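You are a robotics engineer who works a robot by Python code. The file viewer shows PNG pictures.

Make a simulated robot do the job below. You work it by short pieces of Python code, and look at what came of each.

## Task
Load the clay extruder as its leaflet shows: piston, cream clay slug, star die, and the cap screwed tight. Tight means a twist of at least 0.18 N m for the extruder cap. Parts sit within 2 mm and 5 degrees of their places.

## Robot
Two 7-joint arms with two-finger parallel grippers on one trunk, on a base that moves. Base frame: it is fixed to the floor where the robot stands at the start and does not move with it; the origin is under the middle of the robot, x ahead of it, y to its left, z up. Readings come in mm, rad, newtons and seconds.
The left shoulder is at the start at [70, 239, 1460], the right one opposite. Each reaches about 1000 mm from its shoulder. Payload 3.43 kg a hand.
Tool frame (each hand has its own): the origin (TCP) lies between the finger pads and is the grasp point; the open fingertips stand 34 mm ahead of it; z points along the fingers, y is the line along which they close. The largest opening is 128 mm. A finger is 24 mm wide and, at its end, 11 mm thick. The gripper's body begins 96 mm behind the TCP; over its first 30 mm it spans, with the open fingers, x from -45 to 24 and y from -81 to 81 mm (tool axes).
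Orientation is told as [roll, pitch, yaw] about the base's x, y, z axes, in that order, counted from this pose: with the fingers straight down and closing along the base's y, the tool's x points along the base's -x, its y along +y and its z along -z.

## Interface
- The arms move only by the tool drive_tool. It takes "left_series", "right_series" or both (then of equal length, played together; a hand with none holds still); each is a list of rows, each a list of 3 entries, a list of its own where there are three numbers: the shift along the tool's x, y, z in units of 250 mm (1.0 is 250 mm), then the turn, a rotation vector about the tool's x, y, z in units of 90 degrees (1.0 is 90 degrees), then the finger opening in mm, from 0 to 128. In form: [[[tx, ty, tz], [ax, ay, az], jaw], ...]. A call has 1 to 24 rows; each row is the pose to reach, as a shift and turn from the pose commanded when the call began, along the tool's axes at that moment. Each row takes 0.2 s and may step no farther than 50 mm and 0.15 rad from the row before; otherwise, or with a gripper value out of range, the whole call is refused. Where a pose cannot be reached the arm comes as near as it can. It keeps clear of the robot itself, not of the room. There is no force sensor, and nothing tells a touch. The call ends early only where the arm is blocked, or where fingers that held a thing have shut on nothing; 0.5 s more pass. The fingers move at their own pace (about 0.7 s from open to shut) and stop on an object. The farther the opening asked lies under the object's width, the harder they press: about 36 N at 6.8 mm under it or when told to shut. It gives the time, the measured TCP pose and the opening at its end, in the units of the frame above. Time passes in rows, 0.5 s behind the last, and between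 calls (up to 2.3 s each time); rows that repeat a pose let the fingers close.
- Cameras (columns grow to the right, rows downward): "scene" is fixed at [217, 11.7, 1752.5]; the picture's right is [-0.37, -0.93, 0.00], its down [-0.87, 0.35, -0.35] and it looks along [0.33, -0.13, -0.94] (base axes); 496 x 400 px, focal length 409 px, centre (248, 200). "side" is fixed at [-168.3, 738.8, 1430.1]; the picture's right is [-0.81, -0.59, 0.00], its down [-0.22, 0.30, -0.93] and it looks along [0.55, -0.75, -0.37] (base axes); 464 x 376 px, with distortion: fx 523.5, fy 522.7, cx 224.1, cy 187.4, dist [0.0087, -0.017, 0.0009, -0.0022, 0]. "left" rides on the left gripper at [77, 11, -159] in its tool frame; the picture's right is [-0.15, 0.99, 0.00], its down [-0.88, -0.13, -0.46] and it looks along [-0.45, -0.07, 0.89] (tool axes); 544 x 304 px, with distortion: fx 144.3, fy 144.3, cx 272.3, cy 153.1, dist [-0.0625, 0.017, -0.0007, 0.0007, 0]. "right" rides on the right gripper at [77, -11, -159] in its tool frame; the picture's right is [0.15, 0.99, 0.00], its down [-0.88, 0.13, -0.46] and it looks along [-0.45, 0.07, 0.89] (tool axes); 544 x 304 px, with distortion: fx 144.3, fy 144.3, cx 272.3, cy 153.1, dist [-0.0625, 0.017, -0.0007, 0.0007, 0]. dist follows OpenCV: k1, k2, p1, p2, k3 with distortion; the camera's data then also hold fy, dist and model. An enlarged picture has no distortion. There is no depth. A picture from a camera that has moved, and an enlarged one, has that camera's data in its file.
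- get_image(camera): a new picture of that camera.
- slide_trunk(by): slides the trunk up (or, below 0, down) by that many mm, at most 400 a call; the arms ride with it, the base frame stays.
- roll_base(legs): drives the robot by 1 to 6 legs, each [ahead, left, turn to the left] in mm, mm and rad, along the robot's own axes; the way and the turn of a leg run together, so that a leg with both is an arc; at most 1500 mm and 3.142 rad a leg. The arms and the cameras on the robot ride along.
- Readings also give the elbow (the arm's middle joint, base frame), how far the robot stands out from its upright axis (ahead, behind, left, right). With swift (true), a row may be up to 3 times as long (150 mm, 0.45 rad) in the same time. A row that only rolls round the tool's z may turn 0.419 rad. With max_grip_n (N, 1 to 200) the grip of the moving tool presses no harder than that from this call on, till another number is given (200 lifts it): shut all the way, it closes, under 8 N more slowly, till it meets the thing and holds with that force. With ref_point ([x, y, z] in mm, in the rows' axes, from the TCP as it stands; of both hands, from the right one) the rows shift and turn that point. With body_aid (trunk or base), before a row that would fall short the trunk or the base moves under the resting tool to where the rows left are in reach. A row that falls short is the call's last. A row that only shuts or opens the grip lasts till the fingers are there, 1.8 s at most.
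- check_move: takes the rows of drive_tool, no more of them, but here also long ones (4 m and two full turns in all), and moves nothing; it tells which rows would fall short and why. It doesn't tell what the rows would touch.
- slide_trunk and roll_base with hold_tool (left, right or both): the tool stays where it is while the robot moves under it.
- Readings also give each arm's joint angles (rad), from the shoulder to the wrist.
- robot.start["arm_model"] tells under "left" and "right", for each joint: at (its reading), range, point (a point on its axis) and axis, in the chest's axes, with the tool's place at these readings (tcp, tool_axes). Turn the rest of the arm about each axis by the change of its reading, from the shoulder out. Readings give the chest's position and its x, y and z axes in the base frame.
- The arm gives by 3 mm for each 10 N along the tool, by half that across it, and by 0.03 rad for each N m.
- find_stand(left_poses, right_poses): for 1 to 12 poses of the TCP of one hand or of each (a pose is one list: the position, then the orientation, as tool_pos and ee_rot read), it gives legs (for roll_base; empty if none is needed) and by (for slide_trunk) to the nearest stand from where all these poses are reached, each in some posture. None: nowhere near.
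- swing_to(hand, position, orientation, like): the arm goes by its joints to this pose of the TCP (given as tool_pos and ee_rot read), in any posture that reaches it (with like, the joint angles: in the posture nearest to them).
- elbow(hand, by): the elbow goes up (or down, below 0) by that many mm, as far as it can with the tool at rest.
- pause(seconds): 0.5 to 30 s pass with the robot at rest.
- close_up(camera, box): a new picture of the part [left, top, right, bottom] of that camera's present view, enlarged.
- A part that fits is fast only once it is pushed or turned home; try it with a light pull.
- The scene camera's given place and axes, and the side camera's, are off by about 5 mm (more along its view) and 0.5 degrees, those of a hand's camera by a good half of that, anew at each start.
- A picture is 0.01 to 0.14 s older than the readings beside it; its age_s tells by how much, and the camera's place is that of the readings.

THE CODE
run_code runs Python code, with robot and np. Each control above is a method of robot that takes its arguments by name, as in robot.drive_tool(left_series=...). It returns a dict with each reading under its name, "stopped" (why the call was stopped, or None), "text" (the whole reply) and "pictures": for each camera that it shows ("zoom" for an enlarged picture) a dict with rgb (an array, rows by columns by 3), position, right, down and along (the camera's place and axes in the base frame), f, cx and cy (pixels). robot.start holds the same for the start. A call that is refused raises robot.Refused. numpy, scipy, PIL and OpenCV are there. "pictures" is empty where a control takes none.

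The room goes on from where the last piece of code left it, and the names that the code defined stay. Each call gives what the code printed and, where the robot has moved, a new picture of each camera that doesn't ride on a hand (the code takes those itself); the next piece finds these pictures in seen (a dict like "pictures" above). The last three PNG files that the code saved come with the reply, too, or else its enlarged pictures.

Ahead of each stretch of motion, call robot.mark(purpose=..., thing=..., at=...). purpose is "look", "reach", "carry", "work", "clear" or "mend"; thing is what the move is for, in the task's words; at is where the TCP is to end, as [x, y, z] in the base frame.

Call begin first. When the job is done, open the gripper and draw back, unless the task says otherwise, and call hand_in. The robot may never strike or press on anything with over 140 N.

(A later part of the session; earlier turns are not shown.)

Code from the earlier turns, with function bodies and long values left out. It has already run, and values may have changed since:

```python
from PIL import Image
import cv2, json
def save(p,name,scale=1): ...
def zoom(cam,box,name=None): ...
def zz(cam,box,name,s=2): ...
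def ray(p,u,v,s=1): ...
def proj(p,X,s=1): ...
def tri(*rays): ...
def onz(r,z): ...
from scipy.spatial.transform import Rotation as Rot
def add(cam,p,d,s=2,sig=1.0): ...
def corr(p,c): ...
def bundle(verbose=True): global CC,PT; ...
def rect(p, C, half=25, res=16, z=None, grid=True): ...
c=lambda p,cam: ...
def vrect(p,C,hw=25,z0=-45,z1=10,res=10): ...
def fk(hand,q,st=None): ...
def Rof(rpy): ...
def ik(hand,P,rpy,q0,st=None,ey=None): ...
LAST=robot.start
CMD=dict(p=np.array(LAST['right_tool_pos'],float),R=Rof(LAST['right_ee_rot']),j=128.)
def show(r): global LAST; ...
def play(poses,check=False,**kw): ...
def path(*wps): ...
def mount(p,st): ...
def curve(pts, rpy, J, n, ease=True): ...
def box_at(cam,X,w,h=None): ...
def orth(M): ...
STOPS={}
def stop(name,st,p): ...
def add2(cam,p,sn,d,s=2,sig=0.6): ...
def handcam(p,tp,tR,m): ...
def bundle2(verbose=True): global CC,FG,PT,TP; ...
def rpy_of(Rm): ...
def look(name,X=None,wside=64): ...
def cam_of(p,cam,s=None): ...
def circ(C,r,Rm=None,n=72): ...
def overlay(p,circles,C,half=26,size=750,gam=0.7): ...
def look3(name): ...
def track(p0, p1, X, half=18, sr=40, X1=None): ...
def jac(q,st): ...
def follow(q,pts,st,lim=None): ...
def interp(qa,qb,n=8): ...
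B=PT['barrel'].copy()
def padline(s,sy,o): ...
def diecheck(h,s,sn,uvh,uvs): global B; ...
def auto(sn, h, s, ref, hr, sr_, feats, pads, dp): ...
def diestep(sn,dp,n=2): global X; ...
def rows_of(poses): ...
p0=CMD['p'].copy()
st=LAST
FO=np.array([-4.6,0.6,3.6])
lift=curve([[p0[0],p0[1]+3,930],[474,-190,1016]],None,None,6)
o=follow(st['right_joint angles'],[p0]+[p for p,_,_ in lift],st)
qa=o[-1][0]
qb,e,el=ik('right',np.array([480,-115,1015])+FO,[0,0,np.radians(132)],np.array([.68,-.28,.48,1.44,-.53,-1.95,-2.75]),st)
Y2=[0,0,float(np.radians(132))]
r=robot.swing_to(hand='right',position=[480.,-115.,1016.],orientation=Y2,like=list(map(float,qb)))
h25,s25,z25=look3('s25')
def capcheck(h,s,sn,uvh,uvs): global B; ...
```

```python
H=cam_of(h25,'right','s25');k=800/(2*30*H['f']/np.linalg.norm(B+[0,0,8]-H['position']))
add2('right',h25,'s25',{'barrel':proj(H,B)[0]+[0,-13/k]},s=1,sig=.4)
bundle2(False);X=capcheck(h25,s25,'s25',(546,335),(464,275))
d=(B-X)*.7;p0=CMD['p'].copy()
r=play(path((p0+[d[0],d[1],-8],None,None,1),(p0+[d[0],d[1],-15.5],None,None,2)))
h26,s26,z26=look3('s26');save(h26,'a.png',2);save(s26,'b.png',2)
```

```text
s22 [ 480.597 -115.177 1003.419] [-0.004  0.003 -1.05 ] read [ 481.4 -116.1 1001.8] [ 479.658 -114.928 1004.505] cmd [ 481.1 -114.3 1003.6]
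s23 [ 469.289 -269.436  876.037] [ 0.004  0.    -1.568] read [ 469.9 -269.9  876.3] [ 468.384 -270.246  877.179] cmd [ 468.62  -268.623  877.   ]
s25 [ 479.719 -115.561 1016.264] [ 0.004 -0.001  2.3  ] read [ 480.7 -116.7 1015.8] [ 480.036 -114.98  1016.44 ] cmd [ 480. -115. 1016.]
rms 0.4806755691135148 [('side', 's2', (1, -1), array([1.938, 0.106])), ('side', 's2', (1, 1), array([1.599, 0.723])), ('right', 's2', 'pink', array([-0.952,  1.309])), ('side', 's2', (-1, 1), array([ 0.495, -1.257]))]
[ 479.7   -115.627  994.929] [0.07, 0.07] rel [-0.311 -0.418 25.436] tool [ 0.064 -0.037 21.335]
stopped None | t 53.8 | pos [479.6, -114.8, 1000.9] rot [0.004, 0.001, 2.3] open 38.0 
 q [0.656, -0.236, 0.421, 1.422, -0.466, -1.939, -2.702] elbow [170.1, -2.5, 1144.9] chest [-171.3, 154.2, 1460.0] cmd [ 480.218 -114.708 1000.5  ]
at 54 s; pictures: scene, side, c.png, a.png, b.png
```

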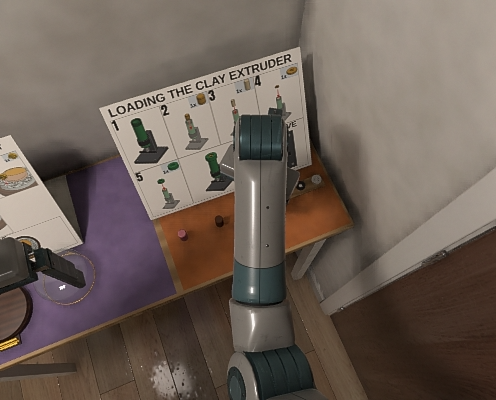

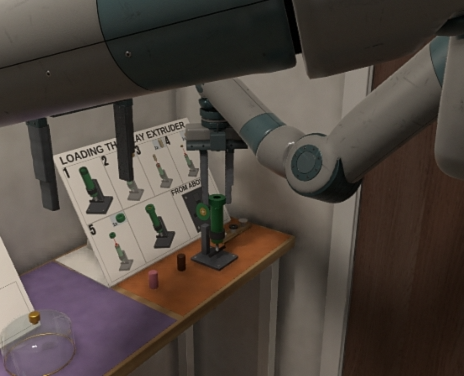

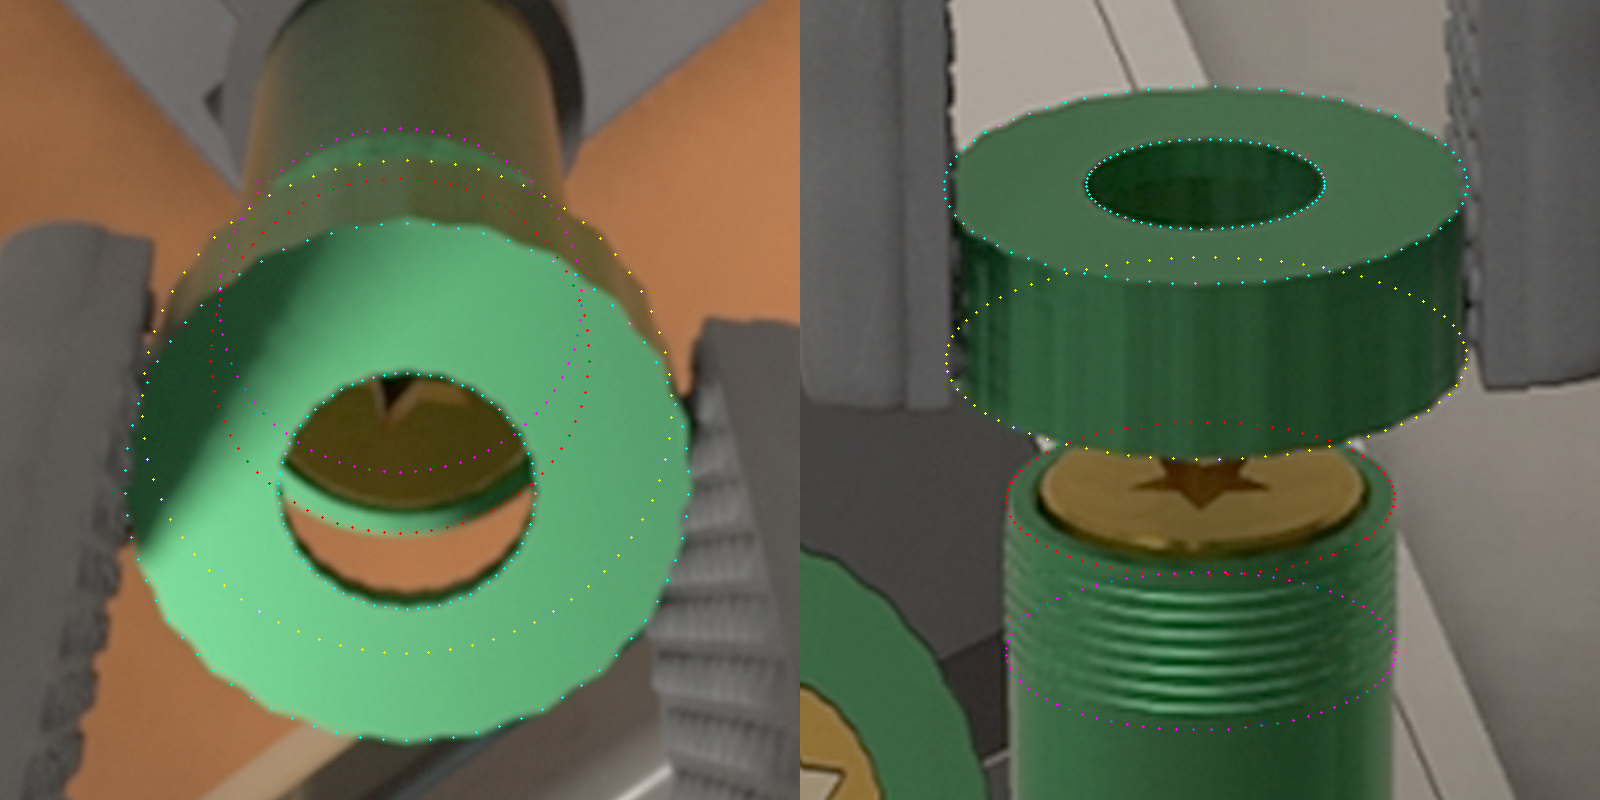

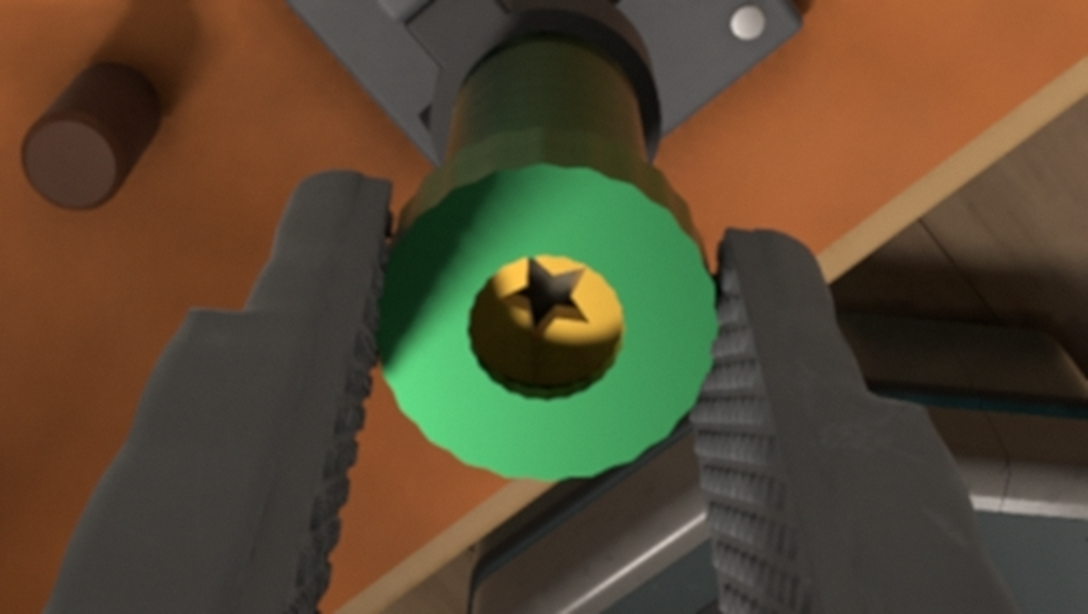

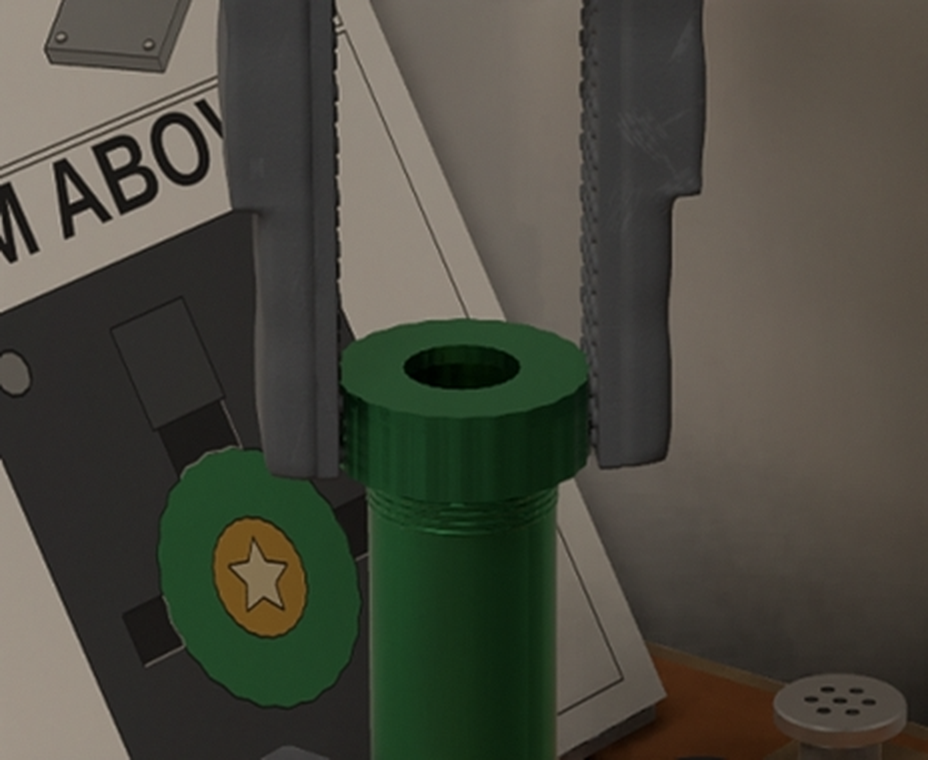

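```python
add2('right',h26,'s26',{'b3':(747,22),'brown':(69,164)})
add2('side',s26,'s26',{(-1,-1):(338,478),(-1,1):(599,468)},sig=1)
bundle2(False);X=capcheck(h26,s26,'s26',(546,330),(462,367))
p0=CMD['p'].copy()
r=play(path((p0+[0.1,-0.2,-4.5],None,None,2)))
h27,s27,z27=look3('s27');save(h27,'a.png',2);save(s27,'b.png',2)
```

```text
s23 [ 469.301 -269.397  876.021] [ 0.004  0.    -1.568] read [ 469.9 -269.9  876.3] [ 468.384 -270.246  877.179] cmd [ 468.62  -268.623  877.   ]
s25 [ 479.689 -115.513 1016.313] [ 0.004 -0.001  2.3  ] read [ 480.7 -116.7 1015.8] [ 480.036 -114.98  1016.44 ] cmd [ 480. -115. 1016.]
s26 [ 479.432 -114.574 1001.593] [ 0.004 -0.001  2.3  ] read [ 479.6 -114.8 1000.9] [ 478.915 -113.877 1003.134] cmd [ 480.218 -114.708 1000.5  ]
rms 0.4792627712903768 [('side', 's2', (1, -1), array([1.915, 0.102])), ('side', 's2', (1, 1), array([1.582, 0.748])), ('right', 's2', 'pink', array([-0.945,  1.318])), ('side', 's2', (-1, 1), array([ 0.546, -1.285]))]
[ 479.768 -115.019  979.949] [0.0, 0.0] rel [-0.225  0.153 10.432] tool [ 0.569 -0.044 21.644]
stopped None | t 54.4 | pos [479.6, -114.7, 1000.9] rot [0.004, 0.001, 2.3] open 37.9 
 q [0.658, -0.234, 0.421, 1.414, -0.464, -1.936, -2.698] elbow [172.3, -2.8, 1148.2] chest [-172.8, 155.6, 1459.8] cmd [ 480.318 -114.908  996.   ]
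at 54 s; pictures: scene, side, c.png, a.png, b.png
```

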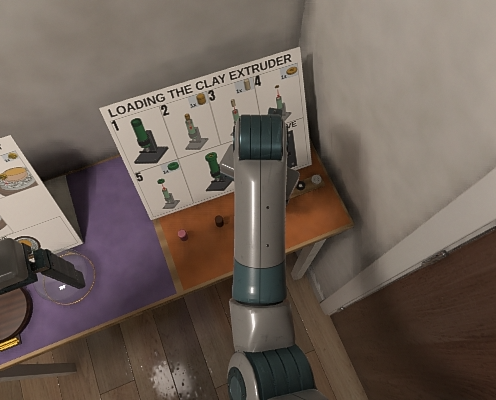

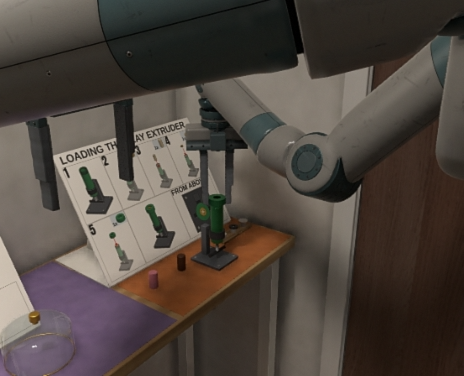

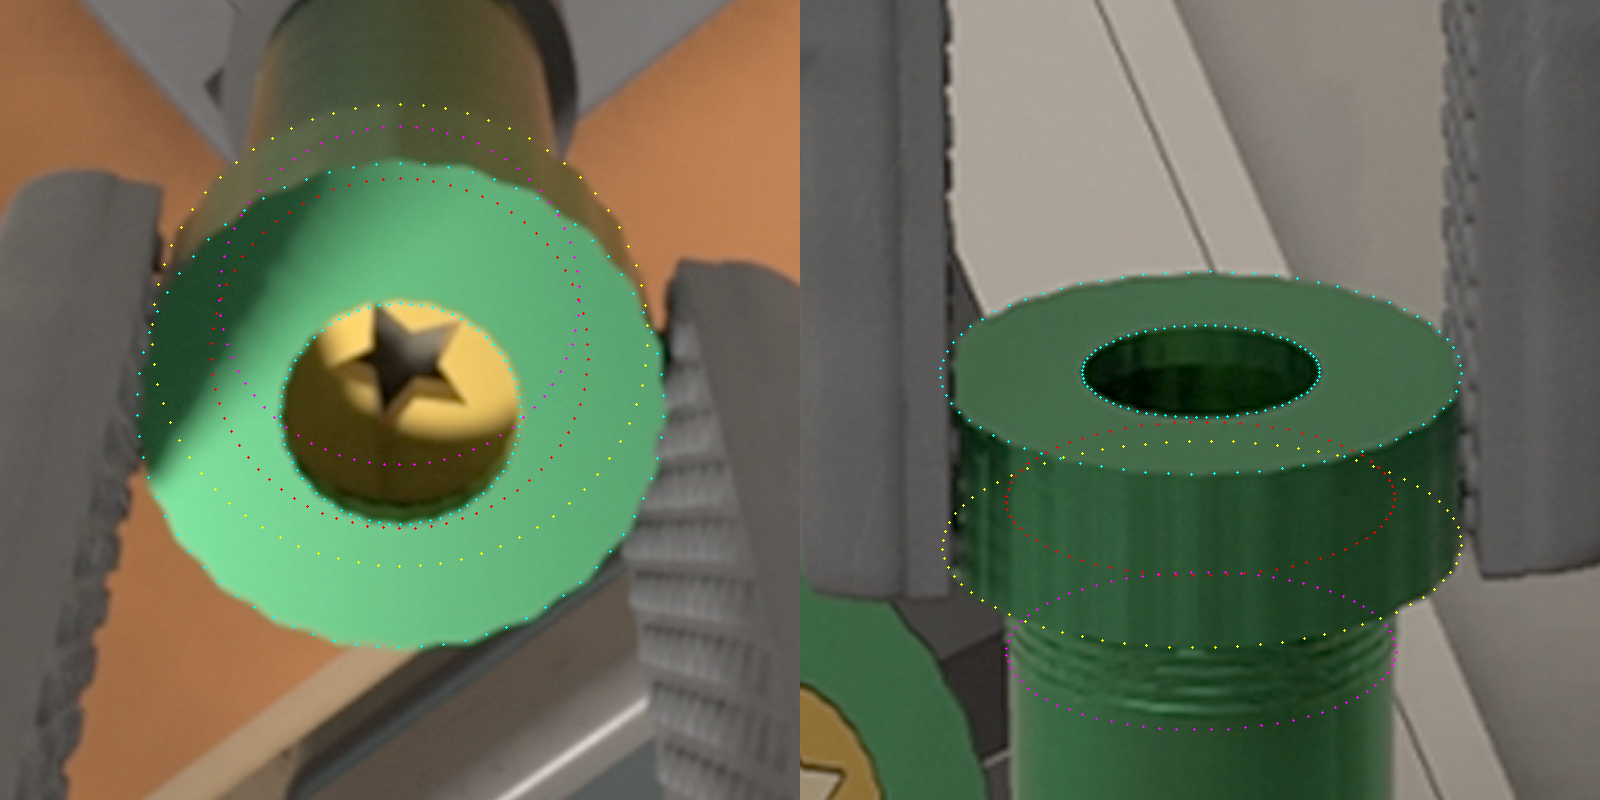

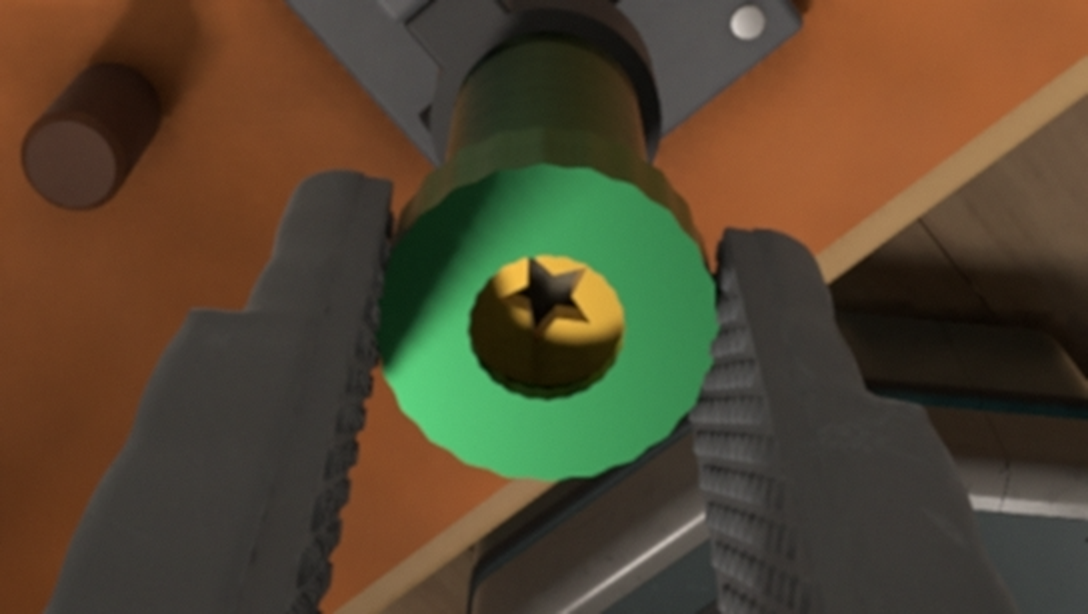

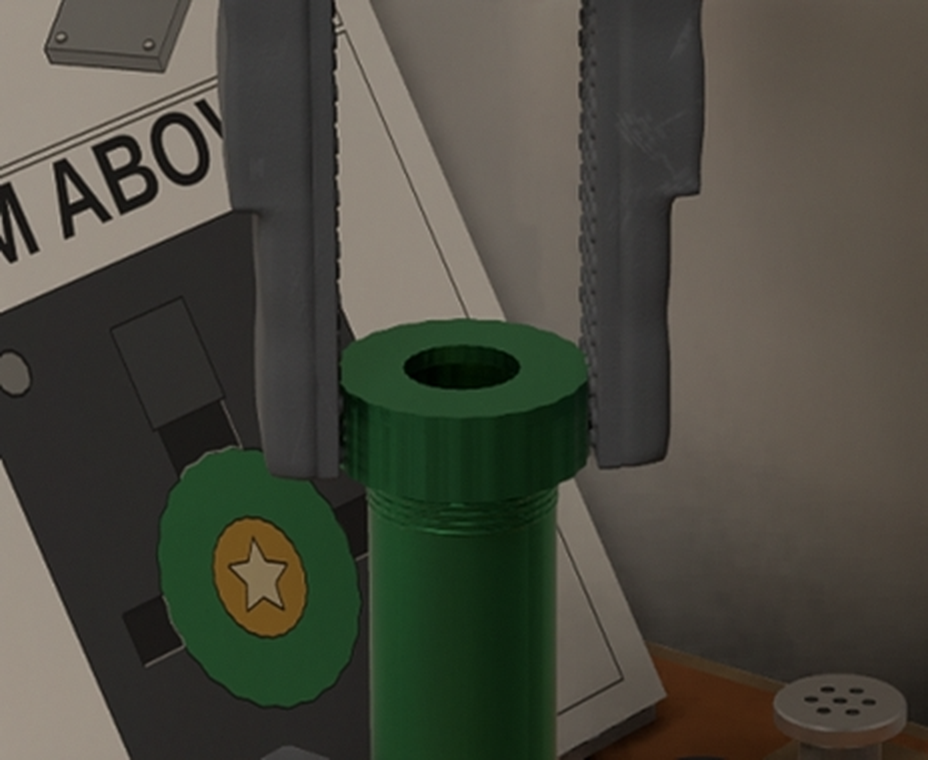

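```python
STOPS.pop('s27',None)
YAW=132.
def roll_rows(deg,dz=0,j=None,step=20):
    # clockwise for deg>0
    j=CMD['j'] if j is None else j;p=CMD['p']+[0,0,dz];s=np.sign(deg);a=[7*s];n=int(np.ceil((abs(deg)-7)/step));a+=list(7*s+(deg-7*s)*np.arange(1,n+1)/n)
    return [(p,CMD['R']@Rot.from_rotvec([0,0,np.radians(x)]).as_matrix(),j) for x in a]
robot.mark(purpose='work',thing='cap',at=[B[0],B[1],995])
pl=roll_rows(192,1.0);play(pl,check=True)
r=play(pl);print(r['stands out'])
h28,s28,z28=look3('s28');save(h28,'a.png',2);save(s28,'b.png',2)
```

```text
11 every row is in reach
stopped None | t 57.3 | pos [480.1, -115.8, 1000.7] rot [0.005, -0.002, -1.044] open 37.9 
 q [0.67, -0.267, 0.476, 1.422, -0.517, -1.911, 0.6] elbow [172.6, 7.2, 1151.7] chest [-171.6, 154.6, 1460.2] cmd [ 480.318 -114.908  997.   ]
[728.0, 299.0, 505.0, 318.0]
at 57 s; pictures: scene, side, a.png, b.png
```

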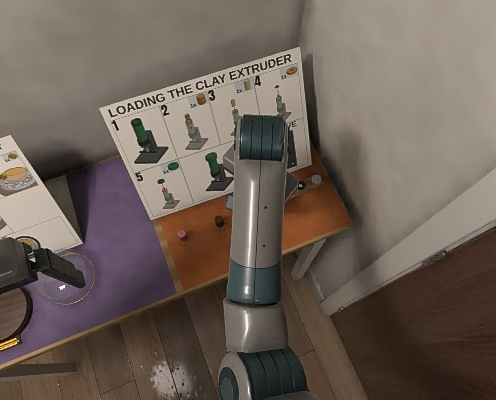

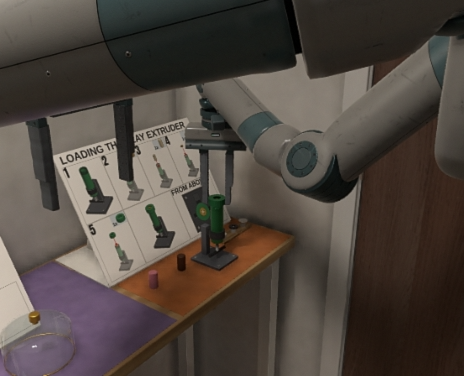

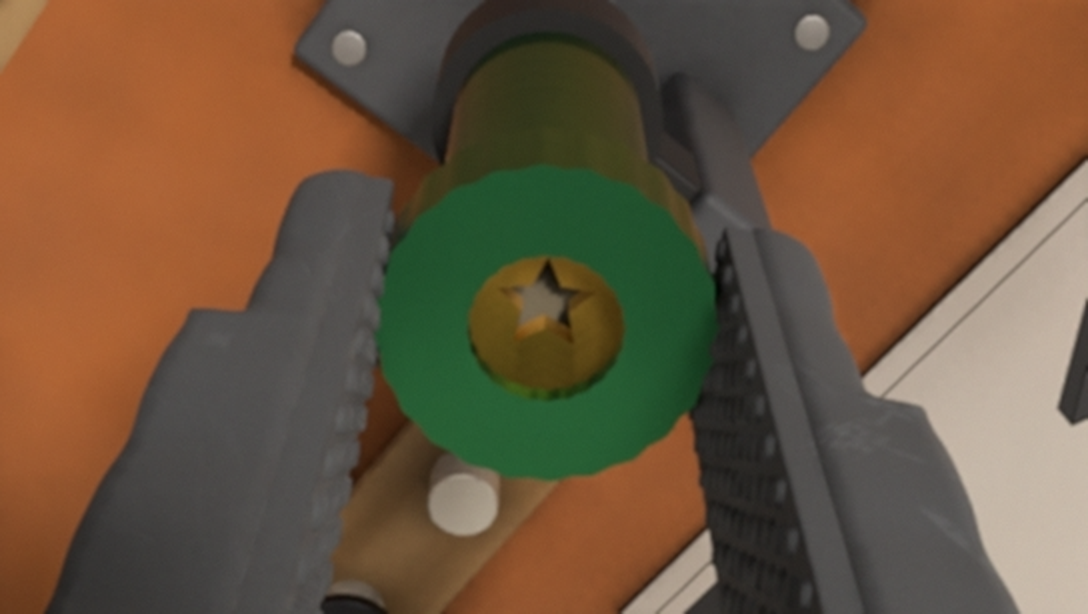

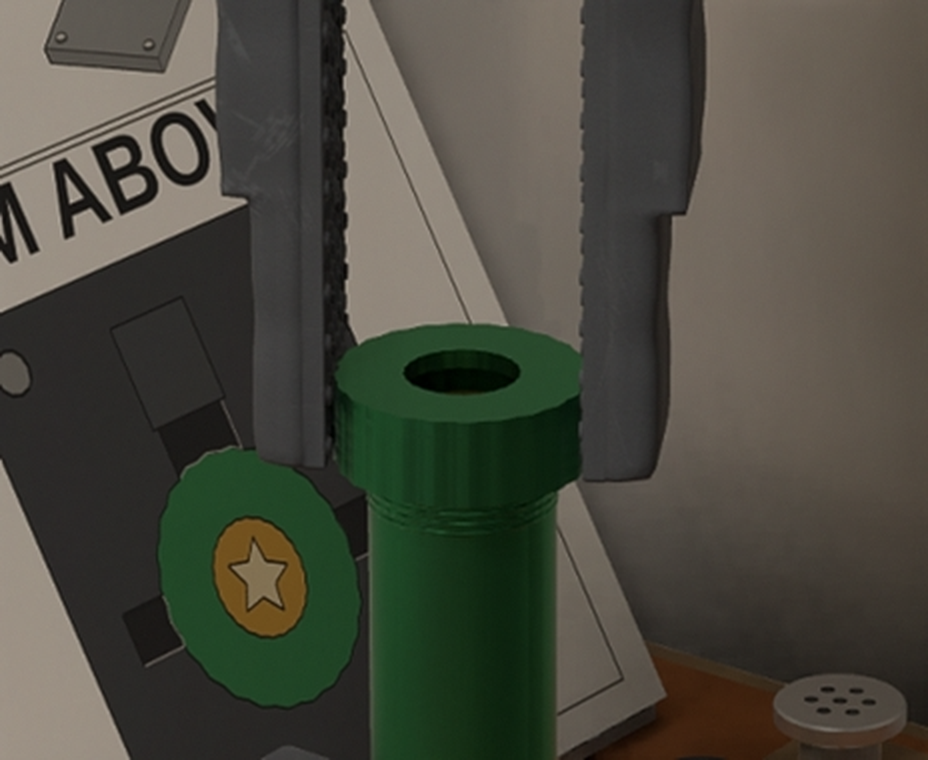

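```python
STOPS.pop('s28',None)
SB=box_at('side',B+[0,0,8],64)
def knurl(h,cuv=(546,330),zt=21.6):
    # phase of the cap's knurl in the tool frame, from the hand camera
    H=handcam(h,np.zeros(3),np.eye(3),CC['right']);o,d=ray(H,*cuv,2);C=o+d*(zt-o[2])/d[2]
    a=np.radians(np.arange(130,231,.5));rr=np.arange(18,21.5,.05)
    A,Rr=np.meshgrid(a,rr);Xs=C+np.stack([Rr*np.cos(A),Rr*np.sin(A),0*A],-1)
    uv=proj(H,Xs.reshape(-1,3)).reshape(*A.shape,2).astype(np.float32)-.5
    im=cv2.remap(np.ascontiguousarray(h['rgb']).astype(np.float32),uv[...,0],uv[...,1],cv2.INTER_CUBIC)
    g=np.linalg.norm(np.diff(cv2.GaussianBlur(im,(0,0),2),axis=0),axis=2)**3;e=(g*rr[:-1,None]).sum(0)/g.sum(0)
    e=e-np.polyval(np.polyfit(a,e,3),a)
    N=max(range(16,40),key=lambda n:abs((e*np.exp(1j*n*a)).sum()));zc=(e*np.exp(1j*24*a)).mean()
    return N,round(float(np.degrees(np.angle(zc))/24),2),round(float(2*abs(zc)),3)
def capstate(show_=True):
    h=zoom('right',[227,118,317,168]);s=zoom('side',SB)
    S=cam_of(s,'side');u,m=track(cam_of(s26,'side'),S,X26,22,25);u0=proj(S,X26)[0];pp=proj(S,X26-[0,0,1])[0]-u0
    print('sunk',round((u[1]-u0[1])/pp[1],2),'du',round(u[0]-u0[0],2),'m',round(m,2),'knurl',knurl(h),'yaw cmd/read',round(rpy_of(CMD['R'])[2],3),LAST['right_ee_rot'][2])
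    if show_: save(h,'a.png',2);save(s,'b.png',2)
    return h,s
X26=X.copy();print(knurl(h26),knurl(h28));capstate(False)
pl=roll_rows(128,0,step=22);play(pl,check=True)
r=play(pl);h29,s29=capstate()
```

```text
(24, 5.75, 0.218) (24, 4.27, 0.221)
sunk 0.75 du 0.0 m 0.99 knurl (24, 4.23, 0.222) yaw cmd/read -1.047 -1.044
7 every row is in reach
stopped None | t 59.5 | pos [479.5, -115.1, 998.7] rot [0.002, -0.005, 3.004] open 38.1 
 q [0.67, -0.262, 0.469, 1.414, -0.513, -1.916, 2.843] elbow [173.6, 8.7, 1150.7] chest [-171.6, 154.2, 1460.3] cmd [ 480.318 -114.908  997.   ]
sunk 1.33 du 4.0 m 0.94 knurl (24, 4.67, 0.163) yaw cmd/read 3.002 3.004
at 59 s; pictures: scene, side, a.png, b.png
```

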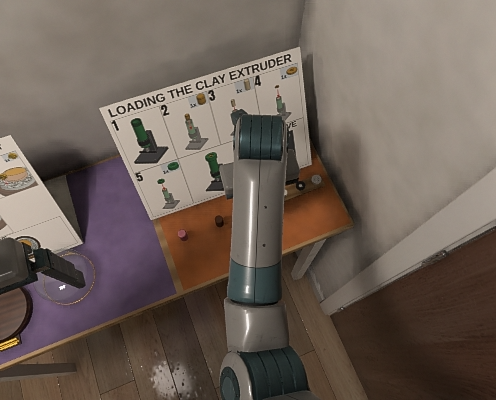

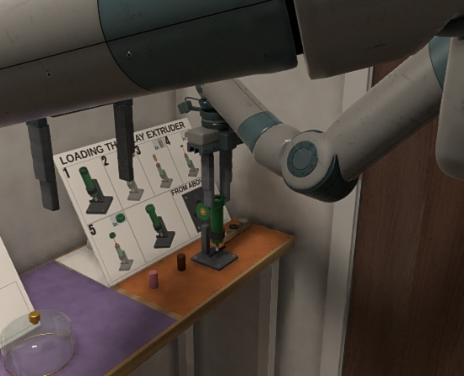

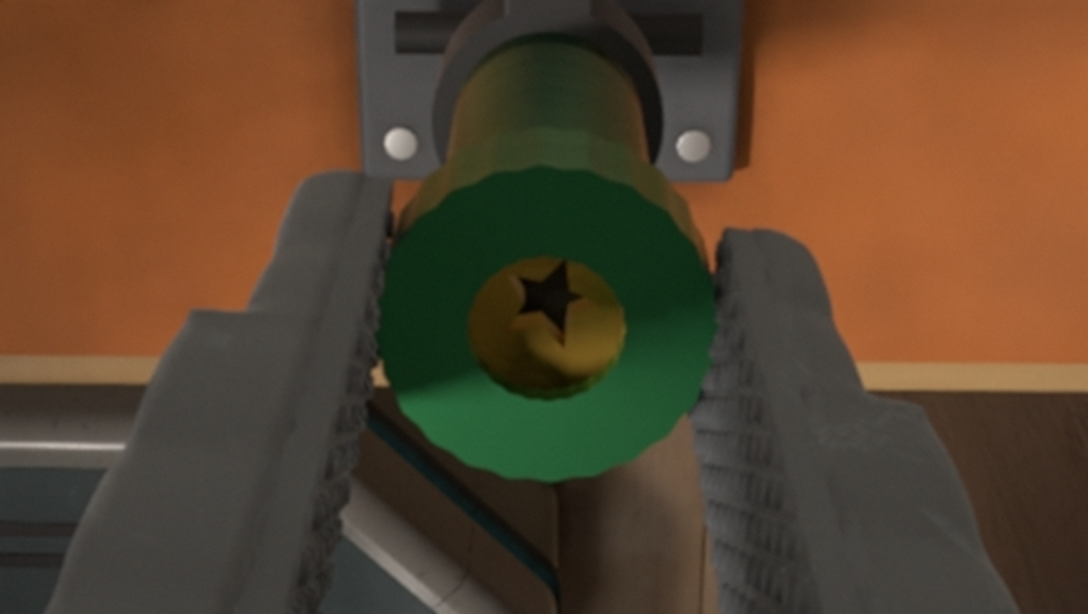

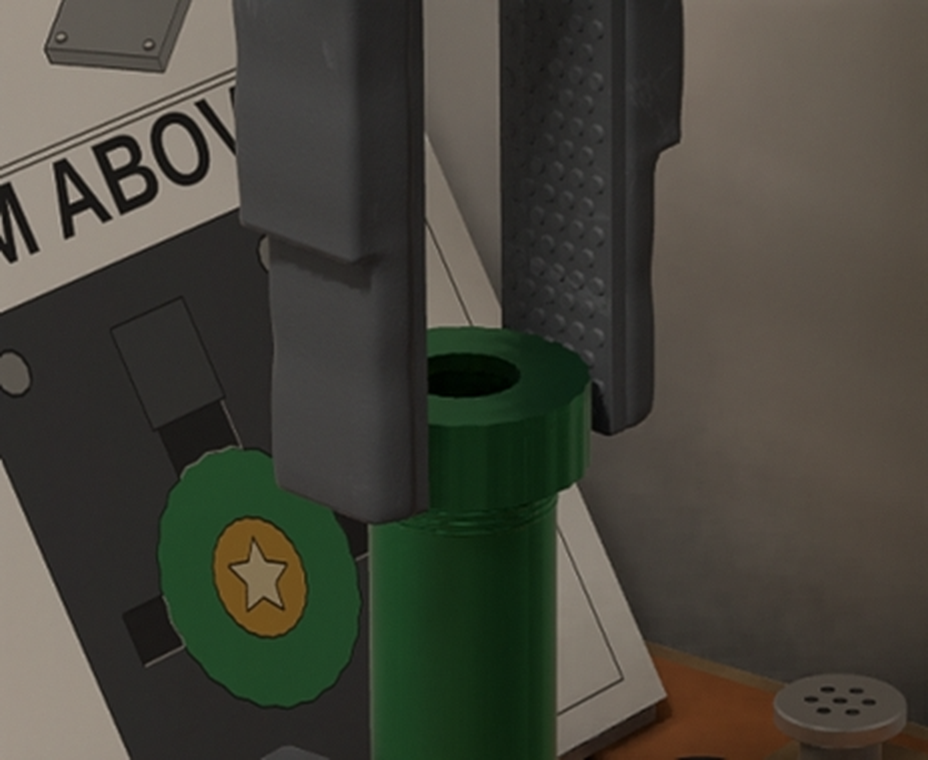

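```python
def roll(deg,j,step=23):
    n=int(np.ceil(abs(deg)/step));return [(CMD['p'].copy(),CMD['R']@Rot.from_rotvec([0,0,np.radians(deg*k/n)]).as_matrix(),j) for k in range(1,n+1)]
r=play([(CMD['p'].copy(),CMD['R'],54)]+roll(-138,54))
if r['right_elbow'][1]>-110 and r['stopped'] is None:
    r=play(roll(-184,54));print(r['stands out'])
h30,s30=capstate()
```

```text
stopped None | t 62.0 | pos [480.5, -116.5, 998.0] rot [-0.002, 0.003, -0.874] open 53.7 
 q [0.597, 0.127, -0.113, 1.419, 0.188, -1.998, 0.967] elbow [156.2, -141.6, 1126.0] chest [-172.0, 152.9, 1459.6] cmd [ 480.318 -114.908  997.   ]
sunk 1.33 du 0.25 m 0.98 knurl (23, 1.63, 0.082) yaw cmd/read -0.873 -0.874
at 62 s; pictures: scene, side, a.png, b.png
```

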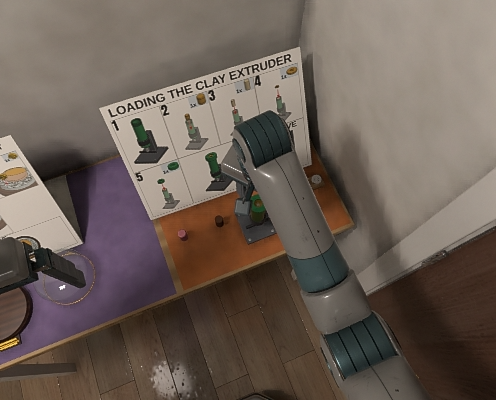

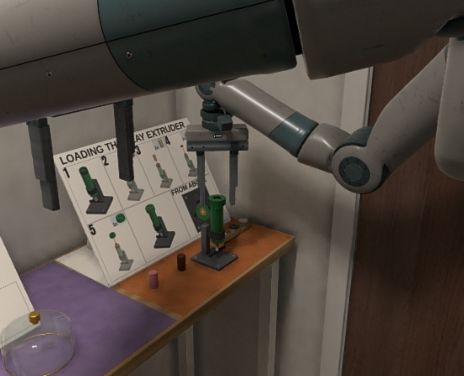

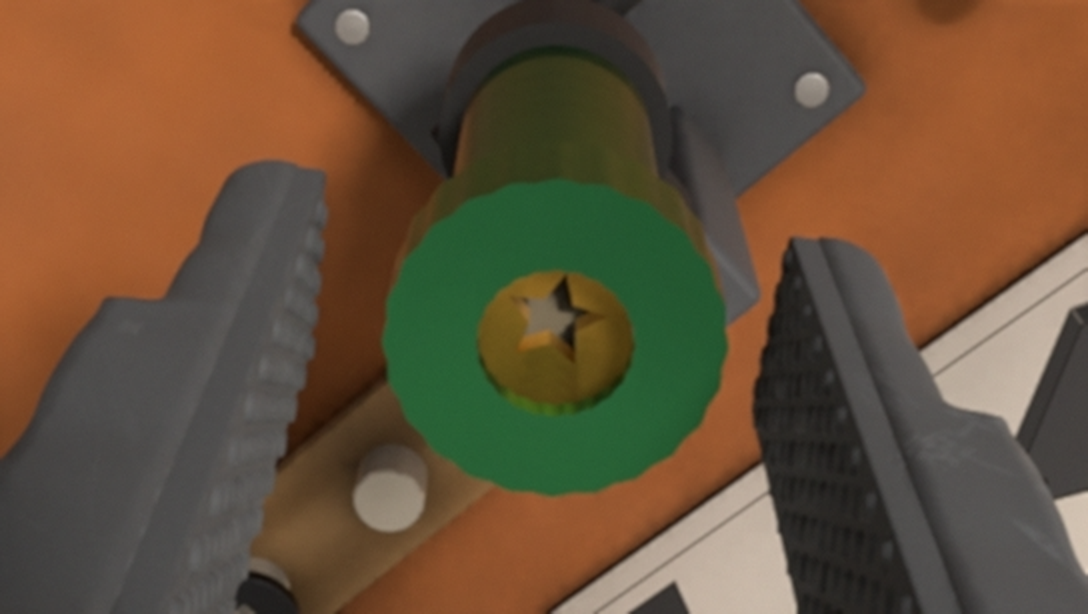

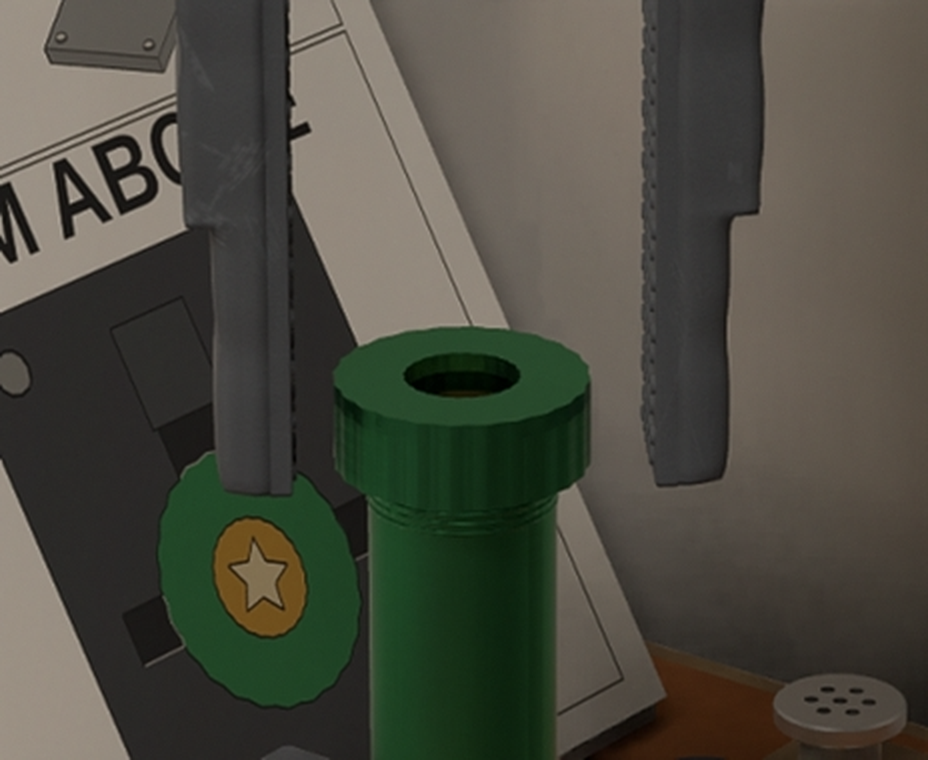

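```python
def windback(z,j7=-2.8,dq=None):
    q=np.array(LAST['right_joint angles']);
    if dq is not None: q=q+dq
    yaw=LAST['right_ee_rot'][2]+(q[6]-j7);q[6]=j7;yaw=float((yaw+np.pi)%(2*np.pi)-np.pi)
    P=[480.0,-114.9,float(z)]
    r=robot.swing_to(hand='right',position=P,orientation=[0,0,yaw],like=list(map(float,q)))
    CMD.update(p=np.array(P),R=Rof([0,0,yaw]));show(r);print(r['stands out']);return r
q=np.array(LAST['right_joint angles']);t,a,_=fk('right',q,LAST)
q2,e,el=ik('right',t,rpy_of(a),q+[0,.07,-.1,0,.11,0,.08],LAST);print(q2,el)
r=windback(998,-2.8,q2-q)
h31,s31=capstate()
```

```text
[ 0.607  0.19  -0.205  1.419  0.299 -1.979  1.052] [ 155.772 -163.796 1131.814]
stopped None | t 68.3 | pos [479.9, -115.5, 999.0] rot [0.002, -0.002, 2.979] open 53.7 
 q [0.707, 0.414, -0.585, 1.421, 0.688, -1.836, -2.515] elbow [169.9, -246.6, 1174.3] chest [-171.9, 152.5, 1459.5] cmd [ 480.  -114.9  998. ]
[760.0, 299.0, 504.0, 480.0]
sunk 0.83 du 0.0 m 0.99 knurl (25, -1.29, 0.138) yaw cmd/read 2.978 2.979
at 68 s; pictures: scene, side, a.png, b.png
```

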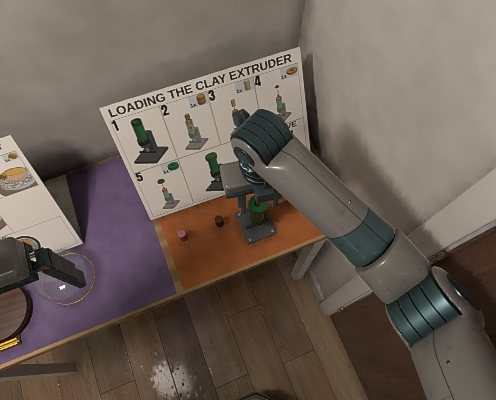

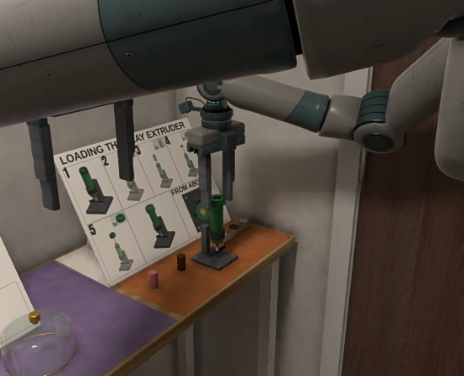

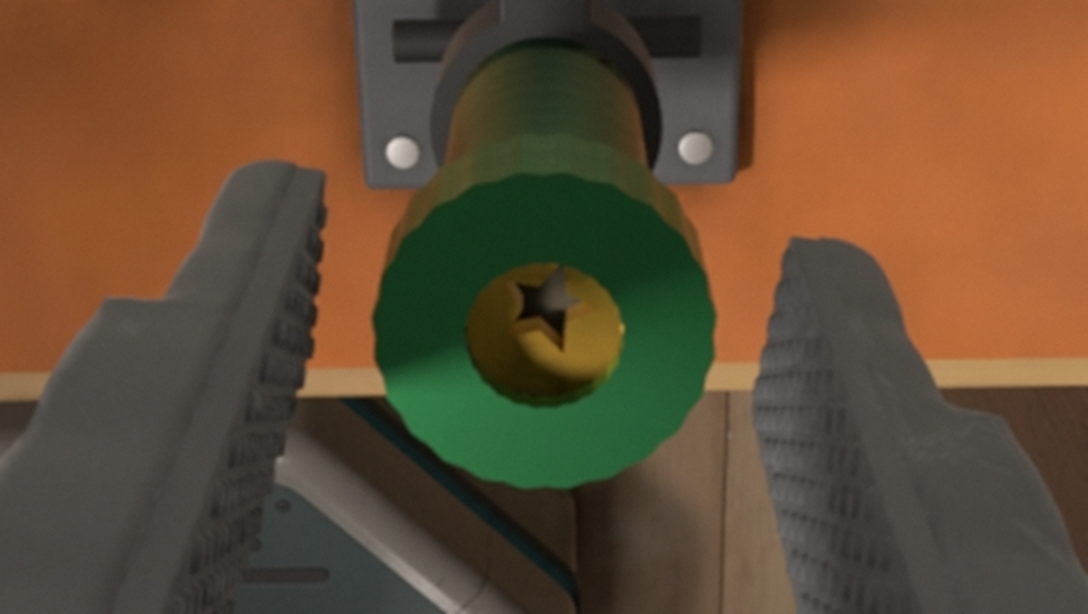

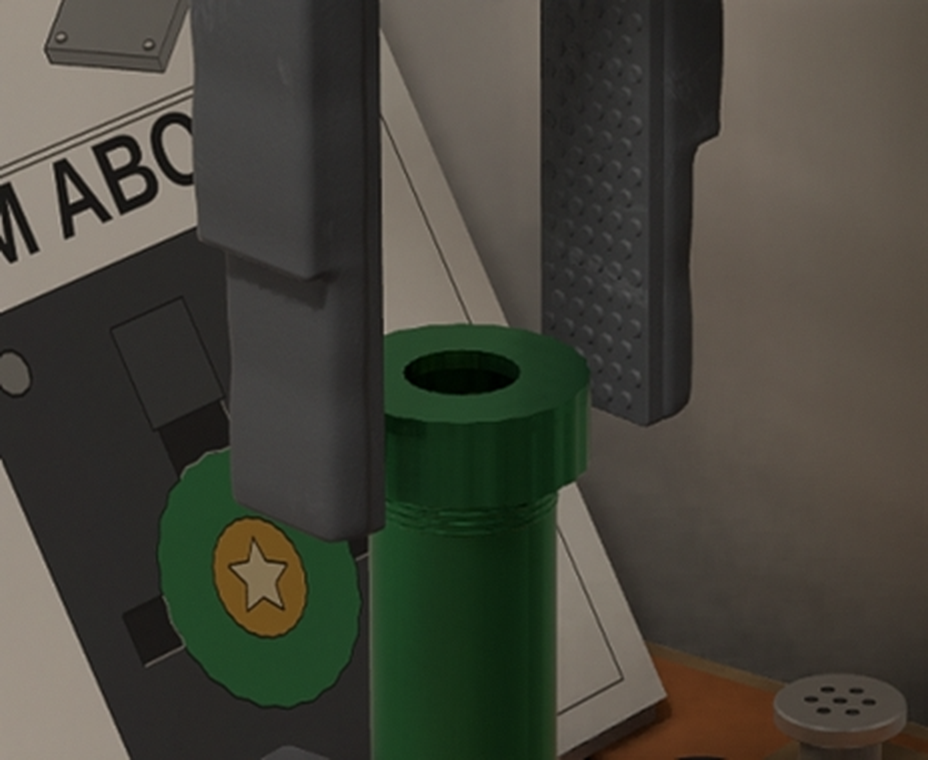

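```python
robot.mark(purpose='work',thing='cap',at=[B[0],B[1],995])
pl=[(CMD['p'].copy(),CMD['R'],0)]+roll_rows(320,-1.2,0,step=22);play(pl,check=True)
pl2=[(CMD['p'].copy(),CMD['R'],0)]+roll_rows(355,-1.2,0,step=22)
txt=robot.check_move(right_series=rows_of(pl2))['text'];print(txt)
r=play(pl2 if txt.startswith('every row') else pl);print(r['stands out'])
h32,s32=capstate()
```

```text
17 every row is in reach
every row is in reach
stopped None | t 73.3 | pos [480.6, -115.4, 997.5] rot [0.004, -0.003, 3.064] open 38.2 
 q [0.665, -0.267, 0.473, 1.421, -0.518, -1.908, 2.78] elbow [171.4, 9.8, 1150.9] chest [-169.8, 152.4, 1460.5] cmd [ 480.  -114.9  996.8]
[761.0, 299.0, 504.0, 329.0]
sunk 2.32 du 6.25 m 0.9 knurl (25, -1.77, 0.105) yaw cmd/read 3.065 3.064
at 73 s; pictures: scene, side, a.png, b.png
```

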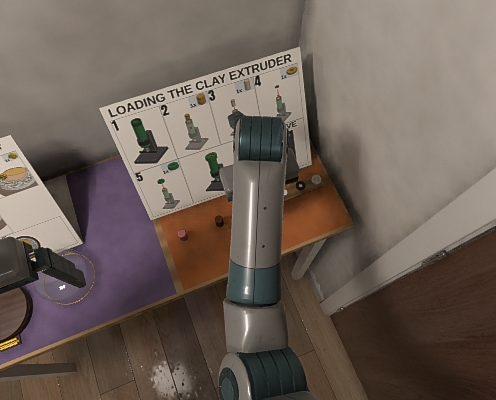

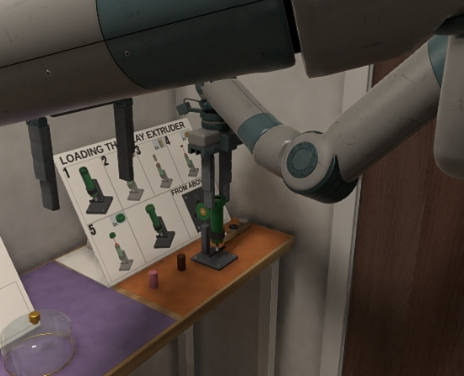

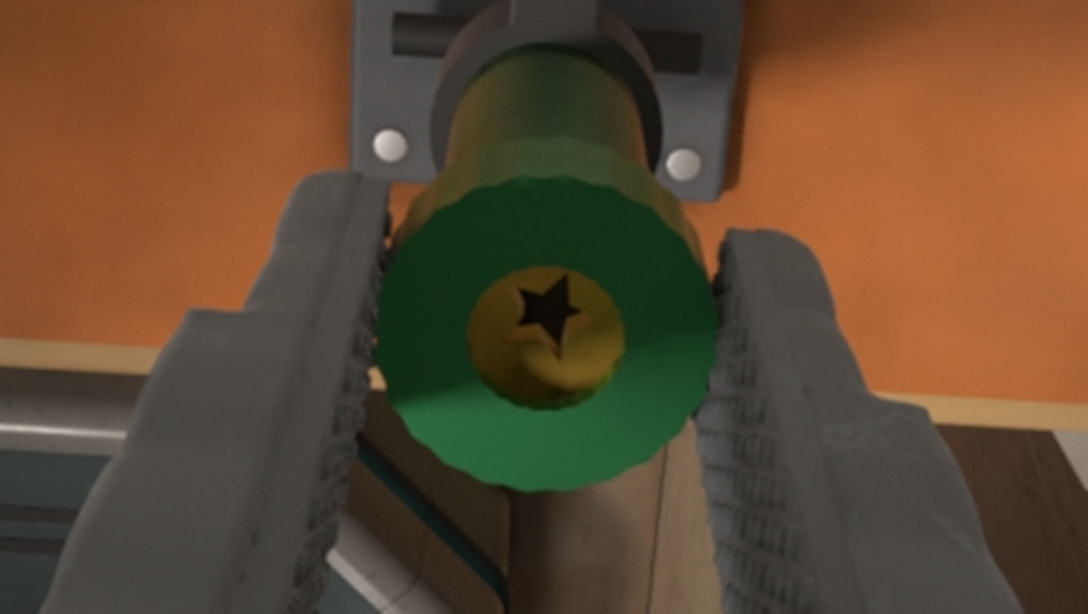

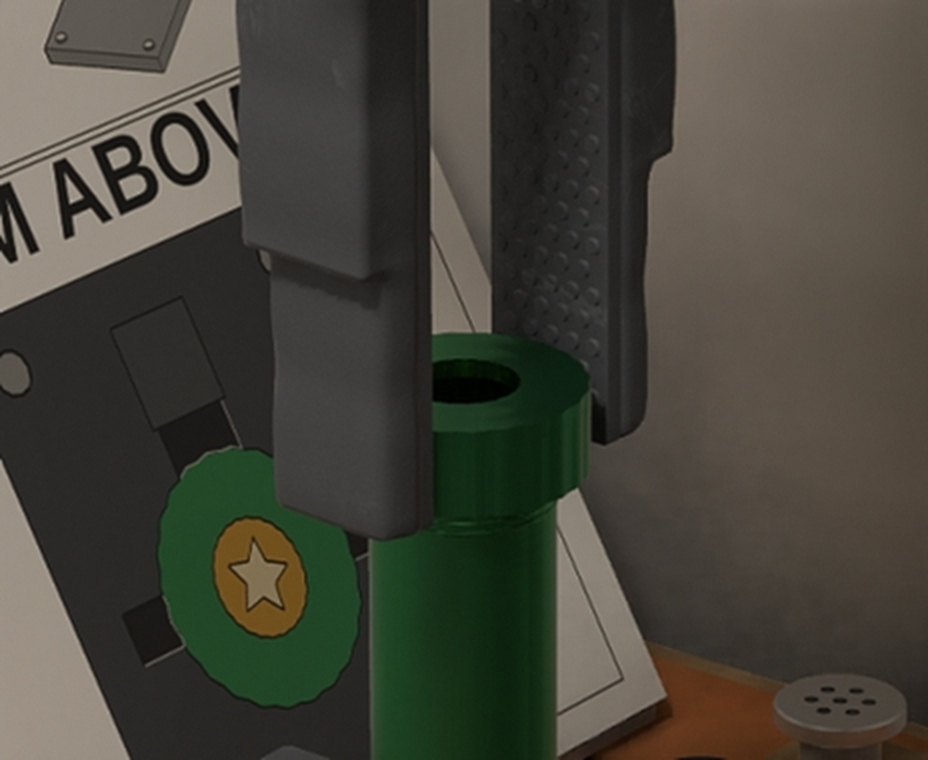

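```python
r=play([(CMD['p'].copy(),CMD['R'],76)])
r=windback(997,-2.72,np.array([0,.02,-.035,0,.04,-.01,0]))
h33,s33=capstate(False)
assert r['stopped'] is None and np.hypot(r['right_tool_pos'][0]-480,r['right_tool_pos'][1]+115)<3
deg=float(np.degrees((r['right_ee_rot'][2]-3.0)%(2*np.pi)));print(deg)
assert 250<deg<360
r=play([(CMD['p'].copy(),CMD['R'],0)]+roll_rows(deg,-1.0,0,step=22))
h34,s34=capstate()
```

```text
stopped None | t 74.5 | pos [479.5, -115.6, 999.2] rot [0.004, -0.003, 3.064] open 76.4 
 q [0.665, -0.265, 0.469, 1.421, -0.517, -1.911, 2.782] elbow [171.4, 9.8, 1150.9] chest [-171.5, 154.0, 1461.1] cmd [ 480.  -114.9  996.8]
stopped None | t 82.3 | pos [479.8, -114.9, 996.6] rot [0.006, -0.004, 2.282] open 76.4 
 q [0.654, -0.23, 0.419, 1.414, -0.457, -1.934, -2.679] elbow [169.7, -3.0, 1142.3] chest [-171.2, 154.7, 1459.3] cmd [ 480.  -114.9  997. ]
[743.0, 299.0, 505.0, 336.0]
sunk 2.32 du -0.25 m 0.97 knurl (25, 1.05, 0.108) yaw cmd/read 2.283 2.282
318.8616303096069
stopped None | t 88.0 | pos [480.1, -116.4, 996.1] rot [-0.001, -0.001, 3.002] open 37.4 
 q [0.667, -0.269, 0.478, 1.419, -0.52, -1.906, 2.838] elbow [172.2, 8.9, 1149.5] chest [-170.7, 154.2, 1460.3] cmd [ 480.  -114.9  996. ]
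sunk 3.56 du 4.5 m 0.93 knurl (25, -1.13, 0.149) yaw cmd/read 3.001 3.002
at 88 s; pictures: scene, side, a.png, b.png
```

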